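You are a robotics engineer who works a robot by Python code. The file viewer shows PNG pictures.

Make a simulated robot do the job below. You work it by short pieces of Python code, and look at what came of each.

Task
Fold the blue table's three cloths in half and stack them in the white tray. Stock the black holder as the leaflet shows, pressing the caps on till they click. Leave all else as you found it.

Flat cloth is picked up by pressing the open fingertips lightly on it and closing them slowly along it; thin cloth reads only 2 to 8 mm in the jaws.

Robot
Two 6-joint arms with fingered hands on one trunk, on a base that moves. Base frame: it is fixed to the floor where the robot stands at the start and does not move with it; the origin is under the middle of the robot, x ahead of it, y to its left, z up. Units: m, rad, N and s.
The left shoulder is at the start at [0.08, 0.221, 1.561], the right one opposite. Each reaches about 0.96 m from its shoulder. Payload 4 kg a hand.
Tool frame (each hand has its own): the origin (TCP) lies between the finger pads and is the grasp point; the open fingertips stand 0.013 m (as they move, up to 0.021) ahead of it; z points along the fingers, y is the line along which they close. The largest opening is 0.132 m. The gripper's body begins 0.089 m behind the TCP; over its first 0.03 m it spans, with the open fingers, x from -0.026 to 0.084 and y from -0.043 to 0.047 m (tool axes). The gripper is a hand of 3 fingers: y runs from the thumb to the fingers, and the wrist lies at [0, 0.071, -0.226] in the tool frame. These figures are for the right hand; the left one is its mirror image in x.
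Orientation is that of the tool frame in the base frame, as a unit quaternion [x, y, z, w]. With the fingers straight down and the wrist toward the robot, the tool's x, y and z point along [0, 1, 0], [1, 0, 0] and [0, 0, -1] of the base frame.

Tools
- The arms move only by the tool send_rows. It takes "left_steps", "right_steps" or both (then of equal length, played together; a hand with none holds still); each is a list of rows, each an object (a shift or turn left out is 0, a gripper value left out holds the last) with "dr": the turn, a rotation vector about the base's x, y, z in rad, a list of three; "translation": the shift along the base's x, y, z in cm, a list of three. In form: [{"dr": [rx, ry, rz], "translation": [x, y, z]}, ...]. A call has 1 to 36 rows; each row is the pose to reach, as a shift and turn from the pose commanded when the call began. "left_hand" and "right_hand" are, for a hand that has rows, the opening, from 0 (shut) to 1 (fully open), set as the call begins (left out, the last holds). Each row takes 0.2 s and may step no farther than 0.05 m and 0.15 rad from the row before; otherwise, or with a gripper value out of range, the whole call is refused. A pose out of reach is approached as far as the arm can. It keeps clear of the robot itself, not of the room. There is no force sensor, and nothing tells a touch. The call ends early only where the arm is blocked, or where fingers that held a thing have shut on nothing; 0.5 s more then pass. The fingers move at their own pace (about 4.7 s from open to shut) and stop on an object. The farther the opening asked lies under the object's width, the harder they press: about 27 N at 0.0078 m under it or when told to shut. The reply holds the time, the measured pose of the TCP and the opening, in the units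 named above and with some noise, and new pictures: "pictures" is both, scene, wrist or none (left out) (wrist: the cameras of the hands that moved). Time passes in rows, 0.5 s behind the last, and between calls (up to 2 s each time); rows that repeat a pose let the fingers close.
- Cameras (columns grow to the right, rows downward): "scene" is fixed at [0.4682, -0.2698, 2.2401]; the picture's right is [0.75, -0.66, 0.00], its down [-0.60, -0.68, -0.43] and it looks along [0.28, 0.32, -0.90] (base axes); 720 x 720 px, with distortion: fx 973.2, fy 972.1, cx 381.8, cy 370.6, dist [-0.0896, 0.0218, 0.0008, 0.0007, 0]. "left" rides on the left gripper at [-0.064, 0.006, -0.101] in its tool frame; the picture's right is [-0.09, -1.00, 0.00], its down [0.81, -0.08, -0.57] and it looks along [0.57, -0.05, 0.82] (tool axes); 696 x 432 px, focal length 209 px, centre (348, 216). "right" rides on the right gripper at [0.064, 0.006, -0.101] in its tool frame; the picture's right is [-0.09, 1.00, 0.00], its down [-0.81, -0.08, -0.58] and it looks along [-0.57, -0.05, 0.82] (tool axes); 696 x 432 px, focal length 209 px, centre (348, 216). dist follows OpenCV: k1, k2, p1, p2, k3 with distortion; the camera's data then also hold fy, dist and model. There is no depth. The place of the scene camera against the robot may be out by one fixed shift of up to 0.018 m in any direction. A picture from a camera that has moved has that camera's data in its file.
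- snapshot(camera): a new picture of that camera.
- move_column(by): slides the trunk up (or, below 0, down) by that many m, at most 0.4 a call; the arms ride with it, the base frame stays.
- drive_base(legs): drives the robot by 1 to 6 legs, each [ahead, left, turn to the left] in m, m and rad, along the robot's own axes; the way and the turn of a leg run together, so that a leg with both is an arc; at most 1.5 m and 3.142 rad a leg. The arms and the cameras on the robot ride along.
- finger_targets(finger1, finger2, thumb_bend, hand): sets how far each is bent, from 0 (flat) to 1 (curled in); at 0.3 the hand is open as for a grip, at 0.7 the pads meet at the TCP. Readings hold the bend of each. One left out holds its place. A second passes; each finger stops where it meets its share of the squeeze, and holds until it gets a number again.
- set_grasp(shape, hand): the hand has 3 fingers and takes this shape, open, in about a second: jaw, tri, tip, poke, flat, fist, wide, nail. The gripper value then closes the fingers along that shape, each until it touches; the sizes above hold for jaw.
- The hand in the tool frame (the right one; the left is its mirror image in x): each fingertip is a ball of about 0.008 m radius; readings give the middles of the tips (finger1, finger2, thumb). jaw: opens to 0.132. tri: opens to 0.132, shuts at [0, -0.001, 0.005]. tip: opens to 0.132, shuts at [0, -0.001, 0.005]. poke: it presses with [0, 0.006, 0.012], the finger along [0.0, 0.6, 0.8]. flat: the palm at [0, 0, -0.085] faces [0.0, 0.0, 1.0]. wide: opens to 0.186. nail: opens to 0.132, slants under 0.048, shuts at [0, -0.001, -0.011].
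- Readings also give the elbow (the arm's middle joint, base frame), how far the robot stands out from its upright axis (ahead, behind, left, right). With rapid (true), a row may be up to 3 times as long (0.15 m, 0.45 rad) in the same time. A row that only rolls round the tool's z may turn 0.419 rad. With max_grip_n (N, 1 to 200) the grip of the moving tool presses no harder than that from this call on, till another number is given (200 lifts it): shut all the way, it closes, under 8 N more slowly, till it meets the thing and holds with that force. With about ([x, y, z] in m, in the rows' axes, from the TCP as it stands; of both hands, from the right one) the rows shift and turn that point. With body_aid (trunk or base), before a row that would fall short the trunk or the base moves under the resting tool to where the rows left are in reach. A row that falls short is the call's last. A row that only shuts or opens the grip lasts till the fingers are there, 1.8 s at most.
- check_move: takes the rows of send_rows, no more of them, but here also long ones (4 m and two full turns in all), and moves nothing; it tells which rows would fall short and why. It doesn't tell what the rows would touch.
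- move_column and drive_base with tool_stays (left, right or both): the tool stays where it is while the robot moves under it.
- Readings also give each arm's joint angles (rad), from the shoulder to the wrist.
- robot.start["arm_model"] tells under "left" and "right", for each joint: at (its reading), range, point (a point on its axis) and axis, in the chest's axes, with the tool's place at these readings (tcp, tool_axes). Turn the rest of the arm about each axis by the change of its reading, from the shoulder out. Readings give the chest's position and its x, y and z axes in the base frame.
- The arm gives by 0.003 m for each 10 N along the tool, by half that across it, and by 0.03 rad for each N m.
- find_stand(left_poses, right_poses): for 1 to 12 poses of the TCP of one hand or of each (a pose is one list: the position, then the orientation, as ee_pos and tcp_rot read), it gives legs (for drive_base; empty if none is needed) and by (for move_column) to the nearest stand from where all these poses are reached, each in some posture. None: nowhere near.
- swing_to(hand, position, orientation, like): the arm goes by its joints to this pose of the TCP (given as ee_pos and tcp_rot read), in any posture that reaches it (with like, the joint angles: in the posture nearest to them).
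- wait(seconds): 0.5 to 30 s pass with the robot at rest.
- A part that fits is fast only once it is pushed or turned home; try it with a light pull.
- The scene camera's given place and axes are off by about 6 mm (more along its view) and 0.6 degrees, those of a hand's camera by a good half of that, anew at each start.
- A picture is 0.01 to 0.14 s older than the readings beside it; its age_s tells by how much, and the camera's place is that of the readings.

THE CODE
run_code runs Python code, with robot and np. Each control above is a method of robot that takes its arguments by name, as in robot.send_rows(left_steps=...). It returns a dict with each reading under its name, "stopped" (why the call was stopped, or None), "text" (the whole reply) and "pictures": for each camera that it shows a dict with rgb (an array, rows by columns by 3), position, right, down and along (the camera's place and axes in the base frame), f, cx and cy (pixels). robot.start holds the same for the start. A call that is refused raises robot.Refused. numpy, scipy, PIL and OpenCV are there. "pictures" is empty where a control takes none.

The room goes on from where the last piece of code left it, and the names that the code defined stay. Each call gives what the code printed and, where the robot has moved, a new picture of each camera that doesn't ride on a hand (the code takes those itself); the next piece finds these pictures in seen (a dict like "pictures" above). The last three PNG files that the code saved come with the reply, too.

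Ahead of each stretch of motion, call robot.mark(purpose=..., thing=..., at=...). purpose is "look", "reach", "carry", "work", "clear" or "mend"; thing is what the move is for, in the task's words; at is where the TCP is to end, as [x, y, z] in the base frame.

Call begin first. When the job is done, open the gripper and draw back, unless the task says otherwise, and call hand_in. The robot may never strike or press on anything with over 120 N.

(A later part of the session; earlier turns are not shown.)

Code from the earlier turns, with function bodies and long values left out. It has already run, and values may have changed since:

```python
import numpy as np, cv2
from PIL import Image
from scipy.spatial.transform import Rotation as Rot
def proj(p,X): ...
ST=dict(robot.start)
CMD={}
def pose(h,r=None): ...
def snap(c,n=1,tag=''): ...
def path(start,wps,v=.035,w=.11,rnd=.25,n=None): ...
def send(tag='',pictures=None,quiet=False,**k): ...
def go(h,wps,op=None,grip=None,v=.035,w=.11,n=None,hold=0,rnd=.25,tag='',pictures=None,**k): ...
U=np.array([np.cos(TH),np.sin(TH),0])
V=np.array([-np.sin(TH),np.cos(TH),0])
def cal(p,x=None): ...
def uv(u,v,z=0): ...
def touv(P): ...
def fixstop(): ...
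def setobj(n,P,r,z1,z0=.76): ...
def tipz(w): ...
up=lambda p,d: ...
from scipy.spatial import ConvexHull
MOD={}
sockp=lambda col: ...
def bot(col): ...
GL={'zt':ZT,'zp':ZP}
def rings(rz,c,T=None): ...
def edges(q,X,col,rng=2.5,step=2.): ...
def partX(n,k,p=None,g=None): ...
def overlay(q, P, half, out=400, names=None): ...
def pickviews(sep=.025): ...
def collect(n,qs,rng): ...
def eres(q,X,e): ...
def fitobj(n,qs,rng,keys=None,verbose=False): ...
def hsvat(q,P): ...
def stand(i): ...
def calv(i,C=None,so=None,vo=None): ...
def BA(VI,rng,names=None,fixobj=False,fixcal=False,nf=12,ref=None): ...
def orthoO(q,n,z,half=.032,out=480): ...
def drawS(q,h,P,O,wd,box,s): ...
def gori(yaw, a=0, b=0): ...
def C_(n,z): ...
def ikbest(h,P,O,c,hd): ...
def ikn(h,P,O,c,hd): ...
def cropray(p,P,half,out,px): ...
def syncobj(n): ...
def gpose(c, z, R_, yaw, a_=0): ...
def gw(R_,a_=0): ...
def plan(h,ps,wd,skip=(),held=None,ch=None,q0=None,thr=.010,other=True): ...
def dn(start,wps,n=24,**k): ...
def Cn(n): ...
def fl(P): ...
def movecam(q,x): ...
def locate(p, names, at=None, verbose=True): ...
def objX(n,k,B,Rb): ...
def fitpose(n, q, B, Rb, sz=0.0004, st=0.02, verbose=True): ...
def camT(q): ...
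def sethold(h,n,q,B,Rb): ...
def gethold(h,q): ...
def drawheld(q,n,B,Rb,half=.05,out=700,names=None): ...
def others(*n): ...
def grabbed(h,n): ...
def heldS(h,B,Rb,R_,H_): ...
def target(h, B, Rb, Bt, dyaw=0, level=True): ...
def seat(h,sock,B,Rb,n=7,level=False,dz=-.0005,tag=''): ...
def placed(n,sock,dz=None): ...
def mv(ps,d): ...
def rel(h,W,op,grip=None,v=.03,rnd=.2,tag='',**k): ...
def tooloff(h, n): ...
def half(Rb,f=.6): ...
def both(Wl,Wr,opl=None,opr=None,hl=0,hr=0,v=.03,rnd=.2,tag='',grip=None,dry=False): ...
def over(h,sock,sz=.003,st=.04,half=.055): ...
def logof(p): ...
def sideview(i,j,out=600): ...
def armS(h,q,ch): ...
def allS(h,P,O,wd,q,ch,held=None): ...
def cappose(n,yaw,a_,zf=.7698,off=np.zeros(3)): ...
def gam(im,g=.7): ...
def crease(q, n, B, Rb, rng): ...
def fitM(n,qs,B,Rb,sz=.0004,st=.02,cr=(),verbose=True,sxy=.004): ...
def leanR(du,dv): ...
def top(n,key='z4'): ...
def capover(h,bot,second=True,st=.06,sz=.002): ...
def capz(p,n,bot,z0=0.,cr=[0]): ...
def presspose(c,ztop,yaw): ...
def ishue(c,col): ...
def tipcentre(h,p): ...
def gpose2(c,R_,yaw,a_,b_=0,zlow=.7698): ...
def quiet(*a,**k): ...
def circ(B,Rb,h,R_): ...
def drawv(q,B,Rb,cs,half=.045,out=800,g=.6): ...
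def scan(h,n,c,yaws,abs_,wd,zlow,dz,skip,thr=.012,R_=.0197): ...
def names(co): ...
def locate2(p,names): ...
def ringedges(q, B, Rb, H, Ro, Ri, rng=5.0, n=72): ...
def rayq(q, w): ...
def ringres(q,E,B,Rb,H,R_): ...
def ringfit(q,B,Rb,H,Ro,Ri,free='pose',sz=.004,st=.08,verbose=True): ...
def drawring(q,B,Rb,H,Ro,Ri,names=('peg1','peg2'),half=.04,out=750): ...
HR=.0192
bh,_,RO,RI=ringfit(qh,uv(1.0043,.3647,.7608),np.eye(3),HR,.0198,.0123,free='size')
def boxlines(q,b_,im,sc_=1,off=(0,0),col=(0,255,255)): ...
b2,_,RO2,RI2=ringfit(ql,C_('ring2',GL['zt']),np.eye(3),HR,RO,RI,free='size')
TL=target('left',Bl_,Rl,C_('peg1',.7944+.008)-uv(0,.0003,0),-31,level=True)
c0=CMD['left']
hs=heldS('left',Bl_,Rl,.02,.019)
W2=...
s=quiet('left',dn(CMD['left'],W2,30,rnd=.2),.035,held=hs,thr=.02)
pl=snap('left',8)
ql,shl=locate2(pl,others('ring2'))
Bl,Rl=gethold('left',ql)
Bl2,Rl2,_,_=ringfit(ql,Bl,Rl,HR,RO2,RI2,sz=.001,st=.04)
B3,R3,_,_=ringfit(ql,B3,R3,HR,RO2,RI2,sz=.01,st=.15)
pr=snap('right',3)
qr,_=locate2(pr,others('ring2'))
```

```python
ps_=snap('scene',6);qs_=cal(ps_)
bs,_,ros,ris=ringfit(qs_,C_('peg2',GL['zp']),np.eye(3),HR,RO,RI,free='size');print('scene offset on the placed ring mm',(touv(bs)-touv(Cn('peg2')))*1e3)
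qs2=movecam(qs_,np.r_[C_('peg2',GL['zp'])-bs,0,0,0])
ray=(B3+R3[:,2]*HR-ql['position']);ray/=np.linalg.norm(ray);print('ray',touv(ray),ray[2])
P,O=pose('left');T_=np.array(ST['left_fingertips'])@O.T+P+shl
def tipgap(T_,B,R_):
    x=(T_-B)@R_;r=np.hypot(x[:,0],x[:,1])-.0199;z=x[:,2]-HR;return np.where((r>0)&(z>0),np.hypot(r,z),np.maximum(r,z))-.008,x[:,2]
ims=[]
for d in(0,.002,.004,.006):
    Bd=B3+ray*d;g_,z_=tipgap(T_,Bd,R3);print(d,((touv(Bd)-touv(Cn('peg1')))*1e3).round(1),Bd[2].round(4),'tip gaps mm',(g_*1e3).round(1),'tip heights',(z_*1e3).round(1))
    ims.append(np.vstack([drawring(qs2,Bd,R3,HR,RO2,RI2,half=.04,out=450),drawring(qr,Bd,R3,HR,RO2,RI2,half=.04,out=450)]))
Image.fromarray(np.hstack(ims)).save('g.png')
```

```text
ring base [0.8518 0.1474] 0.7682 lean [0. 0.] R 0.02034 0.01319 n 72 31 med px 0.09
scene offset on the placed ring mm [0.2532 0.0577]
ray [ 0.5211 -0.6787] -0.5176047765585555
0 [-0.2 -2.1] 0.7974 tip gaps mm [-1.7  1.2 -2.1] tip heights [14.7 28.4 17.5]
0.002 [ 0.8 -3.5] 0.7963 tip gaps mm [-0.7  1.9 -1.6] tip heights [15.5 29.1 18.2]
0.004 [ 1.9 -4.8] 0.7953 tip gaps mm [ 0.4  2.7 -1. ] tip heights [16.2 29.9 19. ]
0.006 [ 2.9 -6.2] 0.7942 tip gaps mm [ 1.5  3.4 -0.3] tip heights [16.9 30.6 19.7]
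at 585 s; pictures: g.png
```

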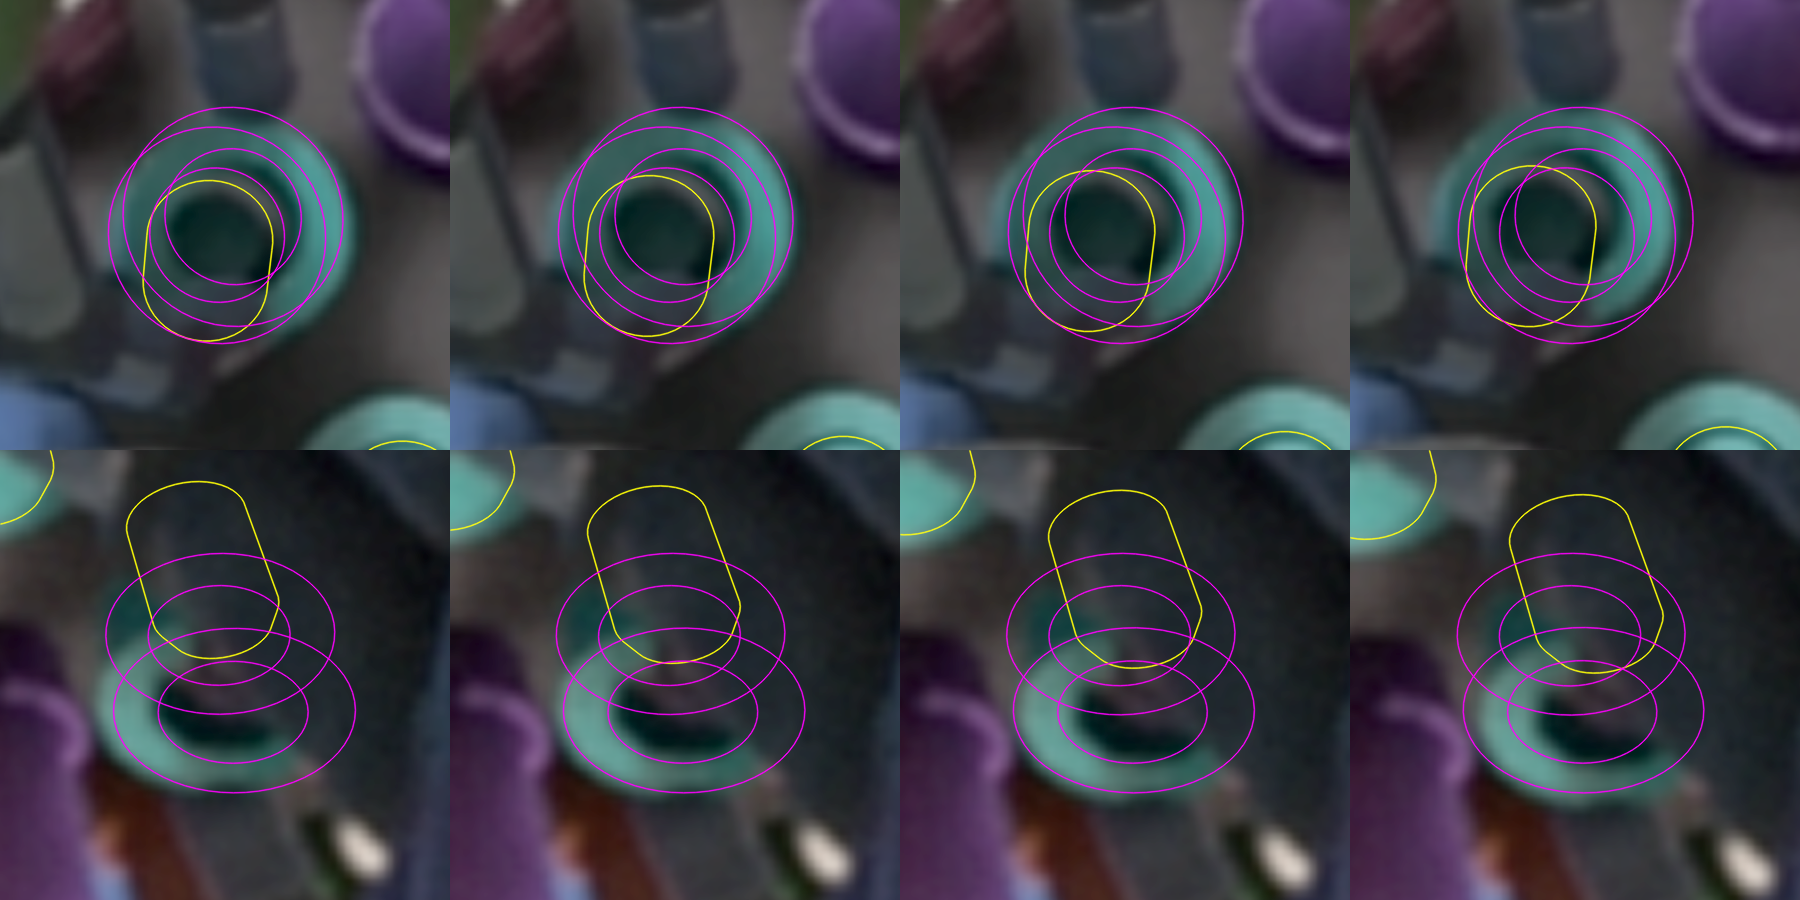

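```python
Bl=B3+ray*.0021;Rl=R3;sethold('left','ring2',ql,Bl,Rl)
for fr in(1.,.8):
  for dy in(0,-5,-10):
    Ta=target('left',Bl,half(Rl,fr),C_('peg1',.7975),dy,True);Tb=up(Ta,GL['zp']+.001-.7975)
    s=quiet('left',dn(CMD['left'],[Ta,Tb],12,rnd=0),.034,thr=.016,skip=('peg1',));s2=quiet('left',dn(Tb,[up(Tb,.03)],3),.044,thr=.016,skip=('peg1',))
    print(fr,dy,s[s.index('err')+4:]);print('     open',s2[s2.index('{'):])
```

```text
1.0 0 0.0000 margin 0.64 j6max -1.17 [-0.58  0.09  1.81 -0.39 -1.17 -1.68] {'osock': (0.0156, 12, 27), 'psock': (0.0141, 12, 24), 'ksock': (0.0093, 12, 27), 'pbottle': (0.0137, 0, 26), 'obottle': (0.0083, 12, 31), 'obottle_n': (0.01, 9, 31), 'jar': (0.0011, 12, 29), 'holder': (0.0089, 12, 12)}
     open {'osock': (0.0128, 0, 27), 'psock': (0.0117, 0, 24), 'ksock': (0.0097, 0, 27), 'pbottle': (0.0159, 0, 24), 'obottle': (0.007, 0, 30), 'obottle_n': (0.0091, 1, 31), 'jar': (0.0018, 0, 29), 'holder': (0.0086, 0, 24)}
1.0 -5 0.0000 margin 0.64 j6max -1.14 [-0.55  0.09  1.8  -0.3  -1.14 -1.8 ] {'osock': (0.0149, 12, 27), 'psock': (0.0115, 12, 25), 'ksock': (0.0128, 12, 27), 'pbottle': (0.0137, 0, 26), 'obottle': (0.0033, 12, 31), 'obottle_n': (0.0049, 12, 31), 'jar': (0.0059, 12, 30), 'holder': (0.0089, 12, 12)}
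     open {'osock': (0.0121, 0, 27), 'psock': (0.0087, 0, 24), 'ksock': (0.0134, 0, 27), 'pbottle': (0.013, 0, 24), 'obottle': (0.0023, 0, 31), 'obottle_n': (0.0036, 0, 31), 'jar': (0.0069, 0, 29), 'holder': (0.0086, 0, 24)}
1.0 -10 0.0000 margin 0.64 j6max -1.11 [-0.52  0.1   1.79 -0.21 -1.11 -1.92] {'osock': (0.0148, 12, 28), 'psock': (0.0085, 12, 25), 'pbottle': (0.0122, 12, 26), 'pbottle_n': (0.0156, 12, 26), 'obottle': (-0.0008, 12, 31), 'obottle_n': (0.0005, 10, 31), 'jar': (0.0106, 12, 30), 'holder': (0.0089, 12, 12)}
     open {'osock': (0.0123, 0, 27), 'psock': (0.006, 0, 24), 'pbottle': (0.0101, 3, 25), 'pbottle_n': (0.0135, 3, 25), 'obottle': (-0.0018, 0, 31), 'obottle_n': (-0.001, 0, 31), 'jar': (0.0117, 0, 30), 'holder': (0.0086, 0, 24)}
0.8 0 0.0000 margin 0.64 j6max -1.20 [-0.6   0.1   1.8  -0.43 -1.2  -1.69] {'psock': (0.0138, 12, 24), 'ksock': (0.0112, 12, 27), 'pbottle': (0.0137, 0, 26), 'obottle': (0.0093, 12, 30), 'obottle_n': (0.0104, 9, 31), 'jar': (0.0028, 12, 29), 'holder': (0.0088, 12, 12)}
     open {'osock': (0.0147, 0, 27), 'psock': (0.0114, 0, 24), 'ksock': (0.0112, 0, 26), 'pbottle': (0.0156, 0, 24), 'obottle': (0.0077, 0, 30), 'obottle_n': (0.0094, 1, 31), 'jar': (0.0035, 0, 29), 'holder': (0.0093, 0, 12)}
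0.8 -5 0.0000 margin 0.64 j6max -1.16 [-0.57  0.11  1.8  -0.34 -1.16 -1.8 ] {'psock': (0.0115, 12, 25), 'ksock': (0.0144, 12, 27), 'pbottle': (0.0137, 0, 26), 'obottle': (0.0051, 12, 31), 'obottle_n': (0.0057, 9, 31), 'jar': (0.0074, 12, 29), 'holder': (0.0088, 12, 12)}
     open {'osock': (0.0142, 0, 27), 'psock': (0.0085, 0, 24), 'ksock': (0.0148, 0, 26), 'pbottle': (0.0128, 3, 24), 'obottle': (0.0038, 0, 30), 'obottle_n': (0.0044, 1, 31), 'jar': (0.0083, 0, 29), 'holder': (0.0093, 0, 12)}
0.8 -10 0.0000 margin 0.64 j6max -1.13 [-0.54  0.11  1.79 -0.26 -1.13 -1.92] {'psock': (0.0086, 12, 25), 'pbottle': (0.0117, 9, 26), 'pbottle_n': (0.0151, 9, 26), 'obottle': (0.0017, 12, 31), 'obottle_n': (0.0019, 10, 31), 'jar': (0.0122, 12, 29), 'holder': (0.0088, 12, 12)}
     open {'osock': (0.0144, 0, 27), 'psock': (0.0059, 0, 24), 'pbottle': (0.0098, 3, 25), 'pbottle_n': (0.0131, 0, 25), 'obottle': (0.0009, 0, 31), 'obottle_n': (0.0004, 1, 31), 'jar': (0.0132, 0, 29), 'holder': (0.0093, 0, 12)}
at 585 s; pictures: none, as the robot has not moved
```

```python
Ta=target('left',Bl,half(Rl,.85),C_('peg1',.7975),-2.5,True);Tb=up(Ta,-.010)
ps=path(CMD['left'],[Ta],n=4)+path(Ta,[Tb],n=3)
send(left=ps);fixstop()
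pl=snap('left',6);ql,shl=locate2(pl,others('ring2'));Bl,Rl=gethold('left',ql);print('pred',(touv(Bl)-touv(Cn('peg1')))*1e3,Bl[2],np.degrees([Rl[:,2]@U,Rl[:,2]@V]))
ps_=snap('scene',4);qs2=movecam(cal(ps_),np.r_[C_('peg2',GL['zp'])-bs,0,0,0])
Image.fromarray(np.hstack([drawring(ql,Bl,Rl,HR,RO2,RI2,half=.045,out=750),drawring(qs2,Bl,Rl,HR,RO2,RI2,half=.045,out=750)])).save('g.png');Image.fromarray(gam(pl['rgb'],.8)).save('h.png')
```

```text
left t=587.1 P [0.8722 0.111  0.8117] err mm [ 0.1  0.1 -0.2] rot [-0.001  0.001  0.002] w 0.0284 q [-0.59  0.1   1.86 -0.38 -1.23 -1.75] stop None
cam corr at tcp (u,v,z) mm [-0.17  0.16  0.36] rot mrad [ 0.6 -0.5  0.9] n 48 med 0.21
pred [0.652  0.6184] 0.7883042622943104 [-0.1892 -2.0491]
at 587 s; pictures: scene, g.png, h.png
```

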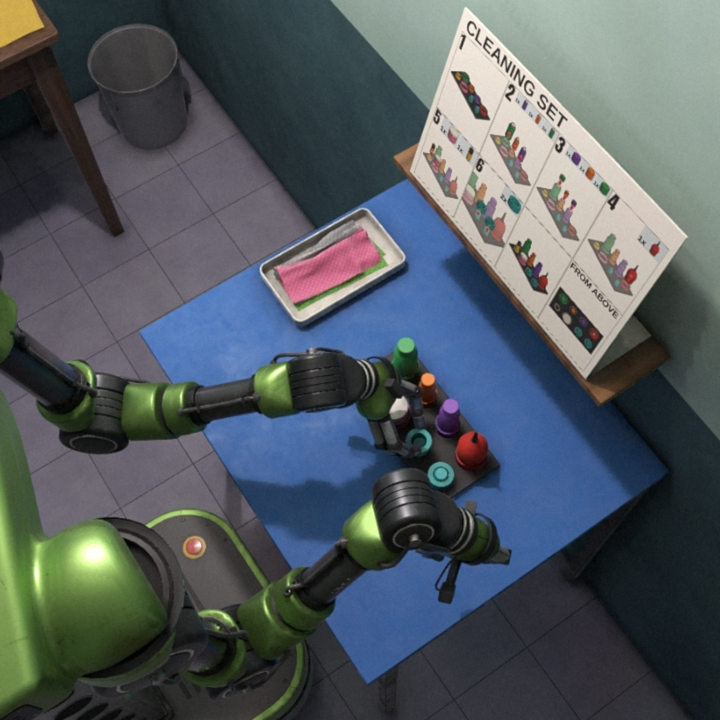

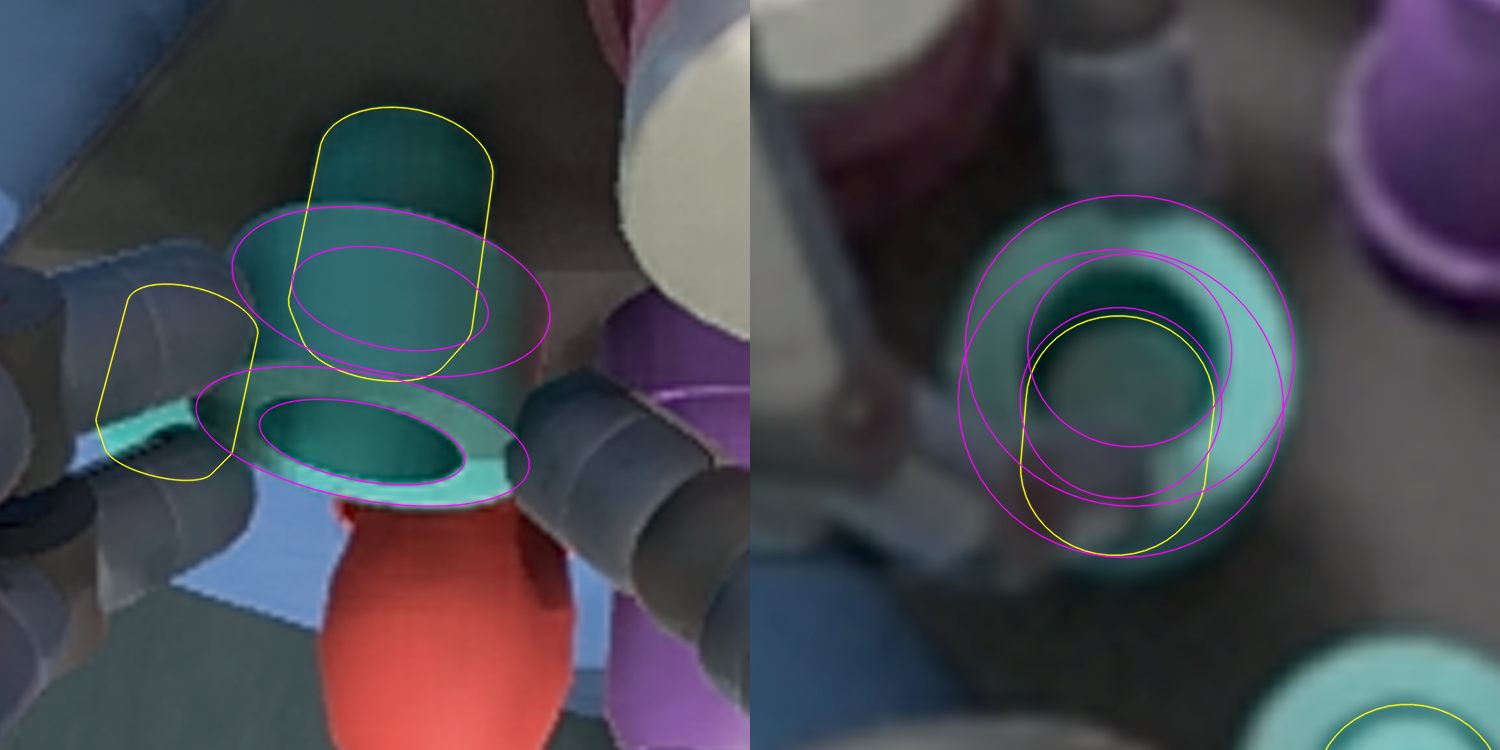

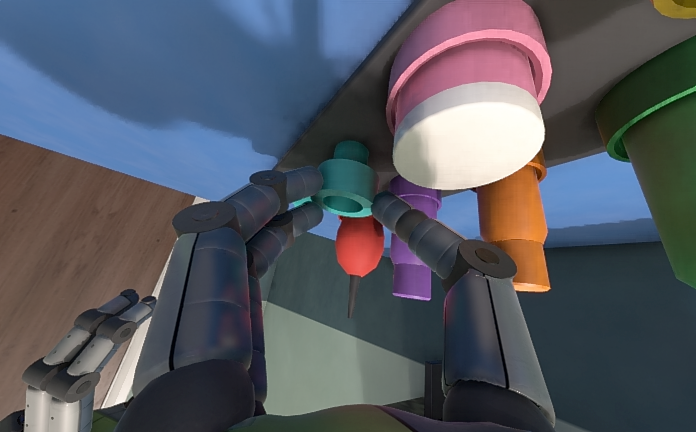

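```python
P,O=pose('left');T_=np.array(ST['left_fingertips'])@O.T+P+shl
print(ST['left_fingertips'],'radial',np.linalg.norm(T_[:,:2]-Cn('peg1')[:2],axis=1),'z',T_[:,2])
B4,R4,_,_=ringfit(ql,Bl,Rl,HR,RO2,RI2,sz=.001,st=.05)
plan('left',dn(CMD['left'],[up(CMD['left'],-.018)],4),.030,thr=.016)
```

```text
[[-0.012, 0.0253, 0.0048], [0.012, 0.0239, 0.0071], [0.0, -0.02, 0.0034]] radial [0.0261 0.0192 0.0257] z [0.8037 0.8154 0.8073]
ring base [0.852  0.2088] 0.7886 lean [-1.5 -2.4] R 0.01965 0.01219 n 41 47 med px 0.15
left ik err 0.0000 margin 0.72 j6max -1.17 [-0.58  0.1   1.8  -0.38 -1.17 -1.74] {'psock': (0.0138, 4, 25), 'ksock': (0.0123, 4, 27), 'peg1': (0.0001, 4, 0), 'obottle': (0.0072, 4, 31), 'obottle_n': (0.0083, 0, 31), 'jar': (0.0045, 4, 29), 'holder': (0.009, 4, 12)}
at 587 s; pictures: none, as the robot has not moved
```

```python
send(left=path(CMD['left'],[mv(CMD['left'],uv(-.0003,-.0004,-.019))],n=5));fixstop()
pl=snap('left',6);ql,shl=locate2(pl,others('ring2'));Bl,Rl=gethold('left',ql);print('pred',(touv(Bl)-touv(Cn('peg1')))*1e3,Bl[2])
Image.fromarray(drawring(ql,C_('peg1',GL['zp']),np.eye(3),HR,RO2,RI2,half=.045,out=750)).save('g.png')
setobj('ring_on1',Cn('peg1'),.0202,.7875)
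c0=CMD['left']
Wl=[up(c0,.03),mv(c0,uv(-.025,.004,.075)),(uv(.80,.31,.915),gori(214,3,22)),(uv(.80,.46,.93),gori(208,2,12))]
plan('left',dn(c0,Wl,30,rnd=.2),.044,thr=.016)
```

```text
left t=588.6 P [0.8714 0.1109 0.7922] err mm [-0.4  0.4 -0.7] rot [-0.001  0.001  0.002] w 0.0284 q [-0.59  0.09  1.81 -0.38 -1.18 -1.73] stop None
cam corr at tcp (u,v,z) mm [-0.49  0.11  0.4 ] rot mrad [ 0.8 -0.1  0.1] n 82 med 0.23
pred [-0.3812  0.3762] 0.7688555670301916
left ik err 0.0000 margin 0.21 j6max -1.17 [-0.19  0.1   2.35 -0.3  -1.73 -2.55] {'osock': (0.0138, 0, 27), 'psock': (0.0101, 0, 24), 'ksock': (0.0125, 0, 26), 'peg1': (0.0066, 0, 0), 'pbottle': (0.0143, 0, 24), 'obottle': (0.0057, 0, 30), 'obottle_n': (0.007, 0, 31), 'jar': (0.0051, 0, 29), 'ring_on1': (0.002, 0, 12), 'holder': (0.0087, 0, 12)}
at 589 s; pictures: scene, g.png
```

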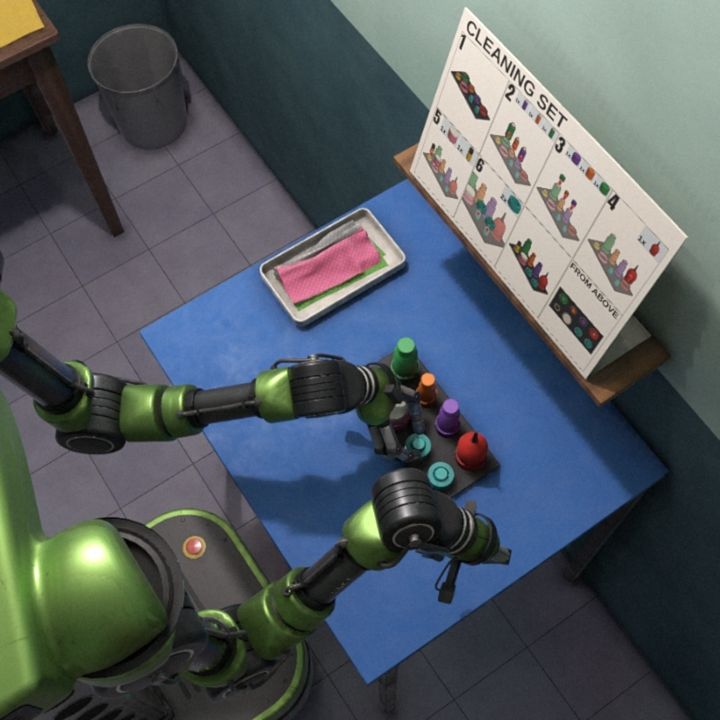

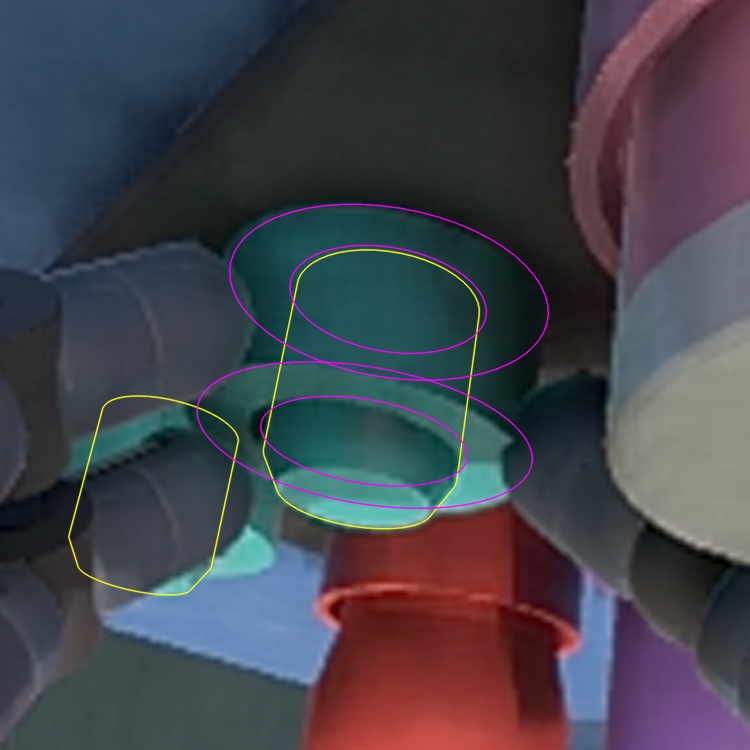

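```python
robot.mark(purpose='clear',thing='second teal ring',at=[float(x) for x in Wl[-1][0]])
ps=[CMD['left']]*2+path(CMD['left'],Wl,.028,.11,.2)
send(left=ps,left_hand=.044/.132,max_grip_n=200);fixstop()
ps_=snap('scene',8);pl=snap('left',6);pr=snap('right',6)
Image.fromarray(gam(ps_['rgb'],.85)).crop((330,320,520,520)).resize((1045,1100),Image.BICUBIC).save('g.png')
Image.fromarray(gam(ps_['rgb'],.85)).crop((245,190,425,340)).resize((1260,1050),Image.BICUBIC).save('i.png')
Image.fromarray(np.hstack([gam(pl['rgb'],.8),gam(pr['rgb'],.8)])).save('h.png')
```

```text
left t=593.5 P [0.8506 0.3587 0.9293] err mm [ 0.2  0.3 -0.7] rot [-0.    -0.    -0.002] w 0.0448 q [-0.19  0.09  2.37 -0.3  -1.74 -2.55] stop None
at 593 s; pictures: scene, g.png, i.png, h.png
```

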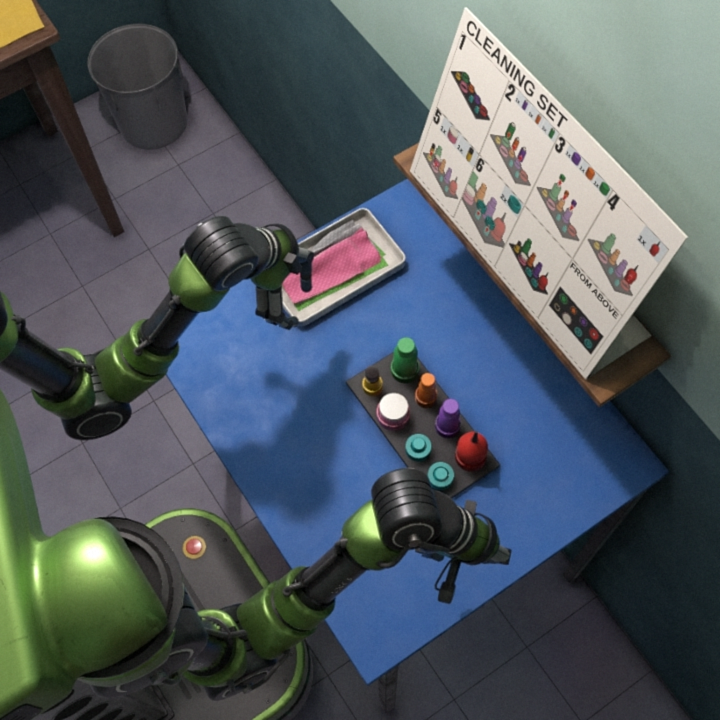

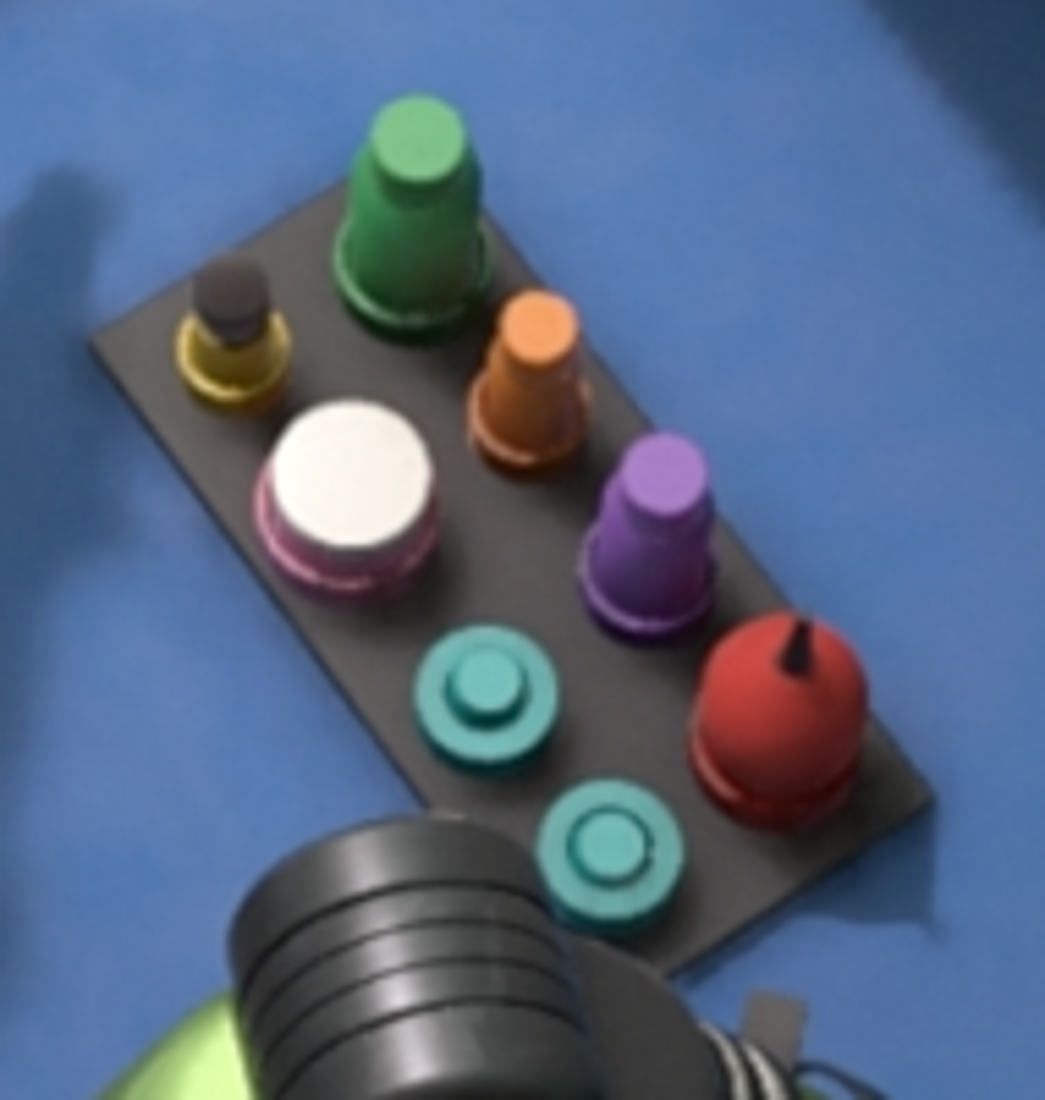

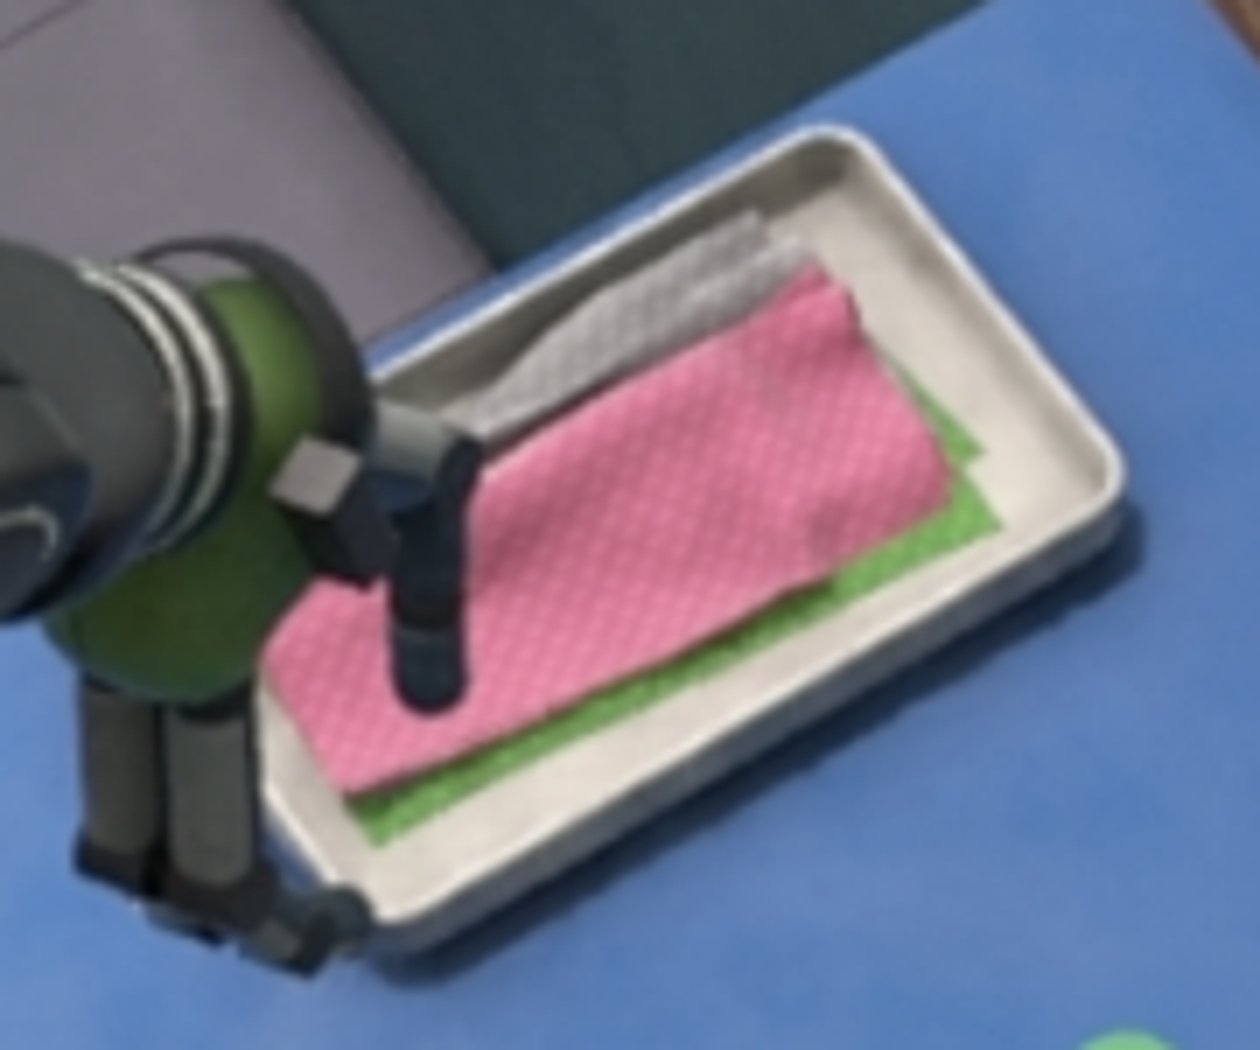

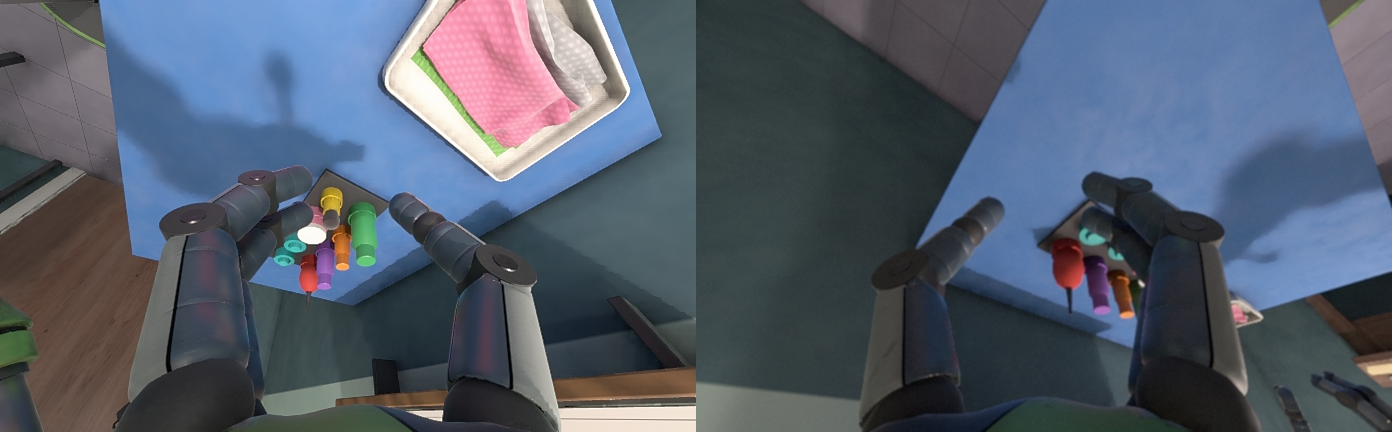

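```python
ql,_=locate2(pl,others());qr,_=locate2(pr,others())
seats={'pbottle':'psock','obottle':'osock','gbottle':'gsock','blower':'rsock','jar':'ksock','vial':'ysock','ring1':'peg2','ring2':'peg1'}
def drawall(q,box,sc_):
    im=np.array(Image.fromarray(gam(q['rgb'],.8)).crop(box).resize((int((box[2]-box[0])*sc_),int((box[3]-box[1])*sc_)),Image.BICUBIC))
    items=[(n,C_(s,GL['zp'])) for n,s in seats.items()]+[(c_,top(b_,'z2')) for c_,b_ in(('pcap','pbottle'),('ocap','obottle'),('gcap','gbottle'))]
    for n,B_ in items:
        for k in range(len(MOD[n]['parts'])):
            if n.endswith('bottle') and k>0: continue
            z=(proj(q,objX(n,k,B_,np.eye(3)))-box[:2]+.5)*sc_-.5;z=z[ConvexHull(z).vertices];cv2.polylines(im,[(z*16).astype(np.int32)],True,(255,255,0),1,cv2.LINE_AA,4)
    return im
Image.fromarray(np.hstack([drawall(ql,np.array((255,160,405,310)),6),drawall(qr,np.array((325,190,475,340)),6)])).save('g.png')
src=np.float32([[466,8],[686,238],[586,375],[413,172]]);dst=np.float32([[0,0],[1400,0],[1400,950],[0,950]])
Image.fromarray(cv2.warpPerspective(ps_['rgb'],cv2.getPerspectiveTransform(src,dst),(1400,950),flags=cv2.INTER_CUBIC)).save('h.png')
```

```text
cam corr at tcp (u,v,z) mm [ 0.06 -0.15  0.03] rot mrad [ 0.6 -0.4 -1.4] n 145 med 0.23
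cam corr at tcp (u,v,z) mm [ 0.36 -0.72 -0.24] rot mrad [-2.4 -0.4 -1.1] n 66 med 0.4
at 593 s; pictures: g.png, h.png
```

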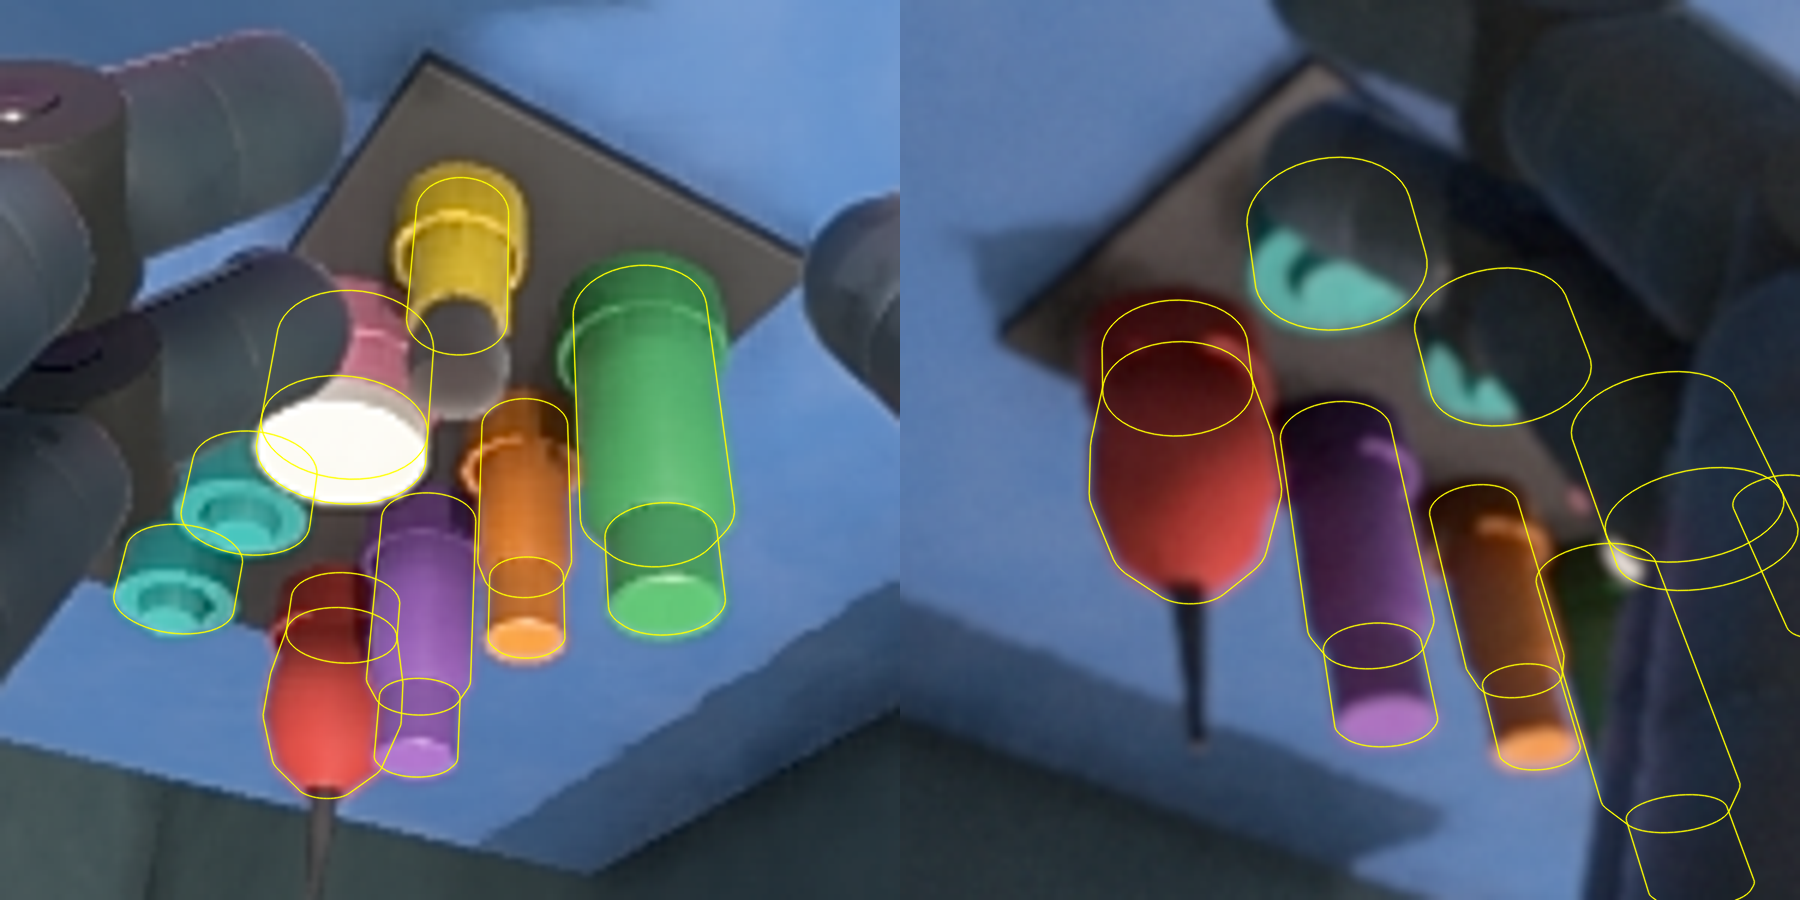

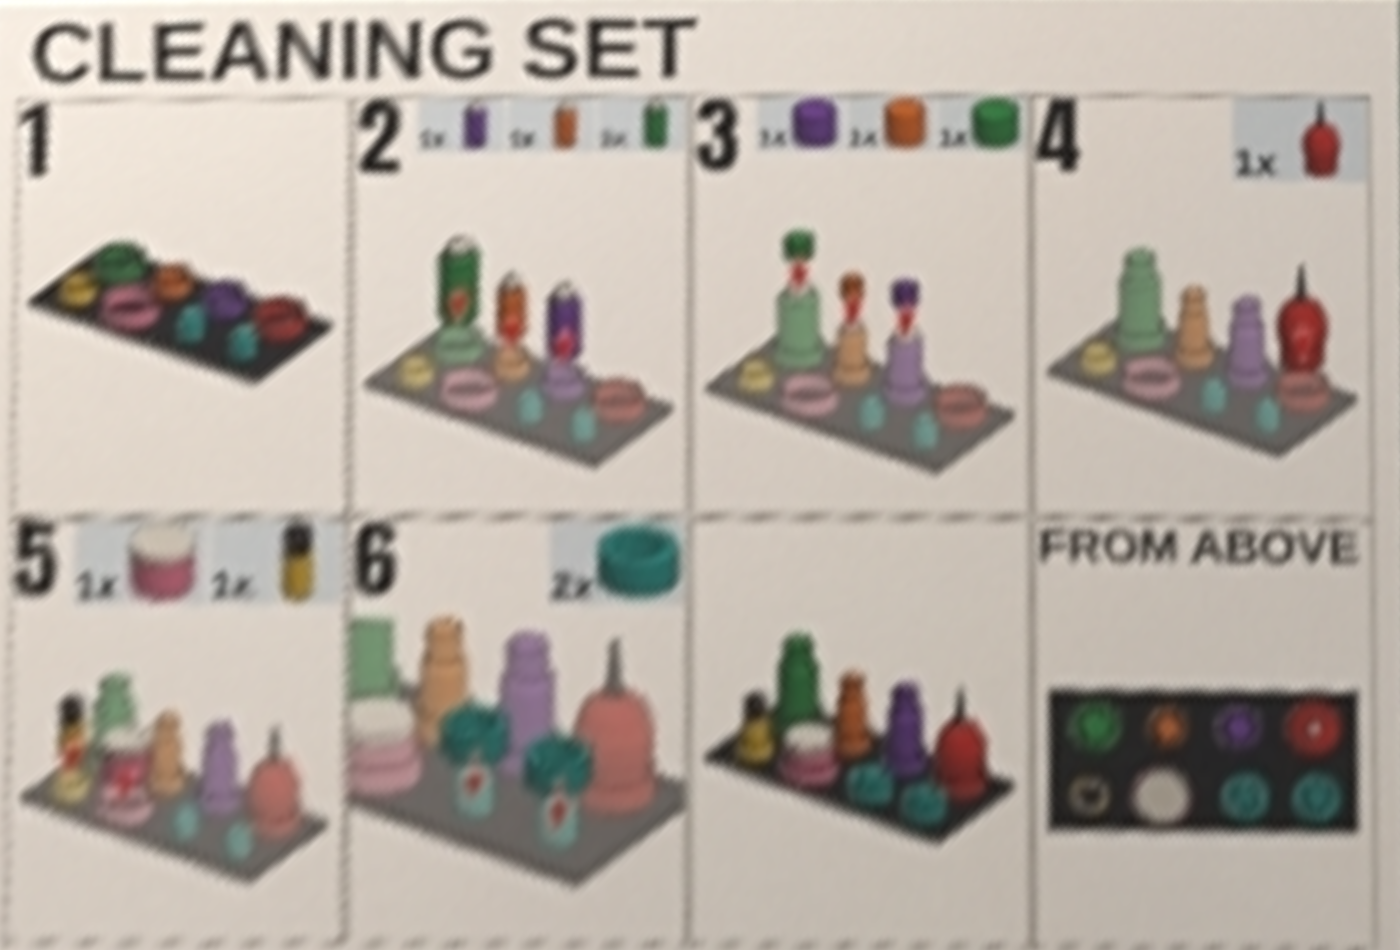

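```python
Wl=[mv(CMD['left'],uv(-.01,.04,.06))];Wr=[mv(CMD['right'],uv(-.01,-.04,.07))]
plan('left',dn(CMD['left'],Wl,6),.132,thr=.03);plan('right',dn(CMD['right'],Wr,6),.132,thr=.03)
robot.mark(purpose='clear',thing='the stocked holder and the tray',at=[float(x) for x in Wl[0][0]])
send(left=path(CMD['left'],Wl,n=12),right=path(CMD['right'],Wr,n=12),left_hand=1,right_hand=1);fixstop()
print(ST['left_width'],ST['right_width'])
```

```text
left ik err 0.0000 margin 0.08 j6max -1.73 [-0.06  0.22  2.45 -0.23 -1.93 -2.68] {}
right ik err 0.0000 margin 0.10 j6max -1.72 [ 0.22  0.19  2.41 -0.36 -1.91 -2.72] {}
left t=596.5 P [0.8457 0.3998 0.9893] err mm [ 0.3  0.5 -0.7] rot [-0.    -0.    -0.002] w 0.132 q [-0.06  0.21  2.47 -0.23 -1.93 -2.68] stop None
right t=596.5 P [ 0.7651 -0.124   0.969 ] err mm [-0.4  0.9 -1. ] rot [-0.002 -0.    -0.   ] w 0.132 q [ 0.22  0.18  2.43 -0.36 -1.91 -2.72] stop None
0.132 0.132
at 596 s; pictures: scene
```

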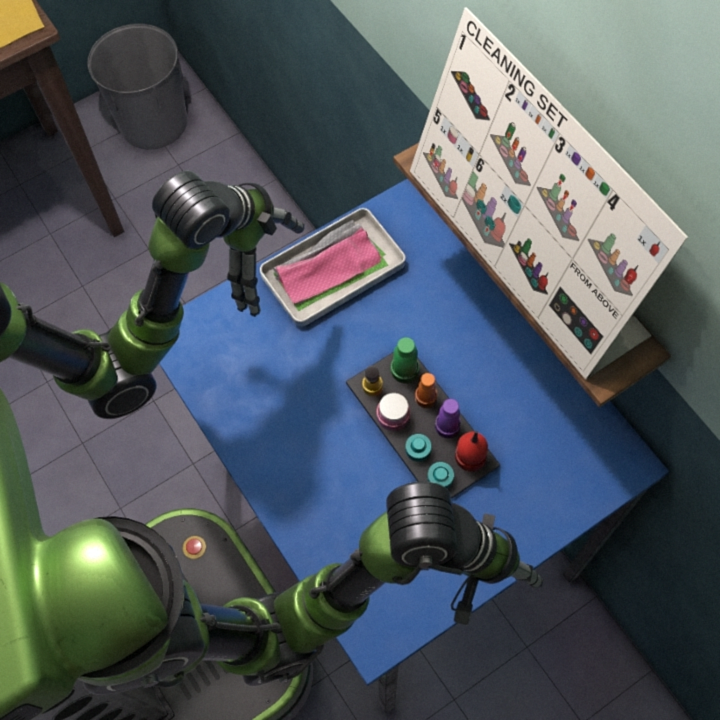

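Request:
hand_in()

```text
Handed in.
```

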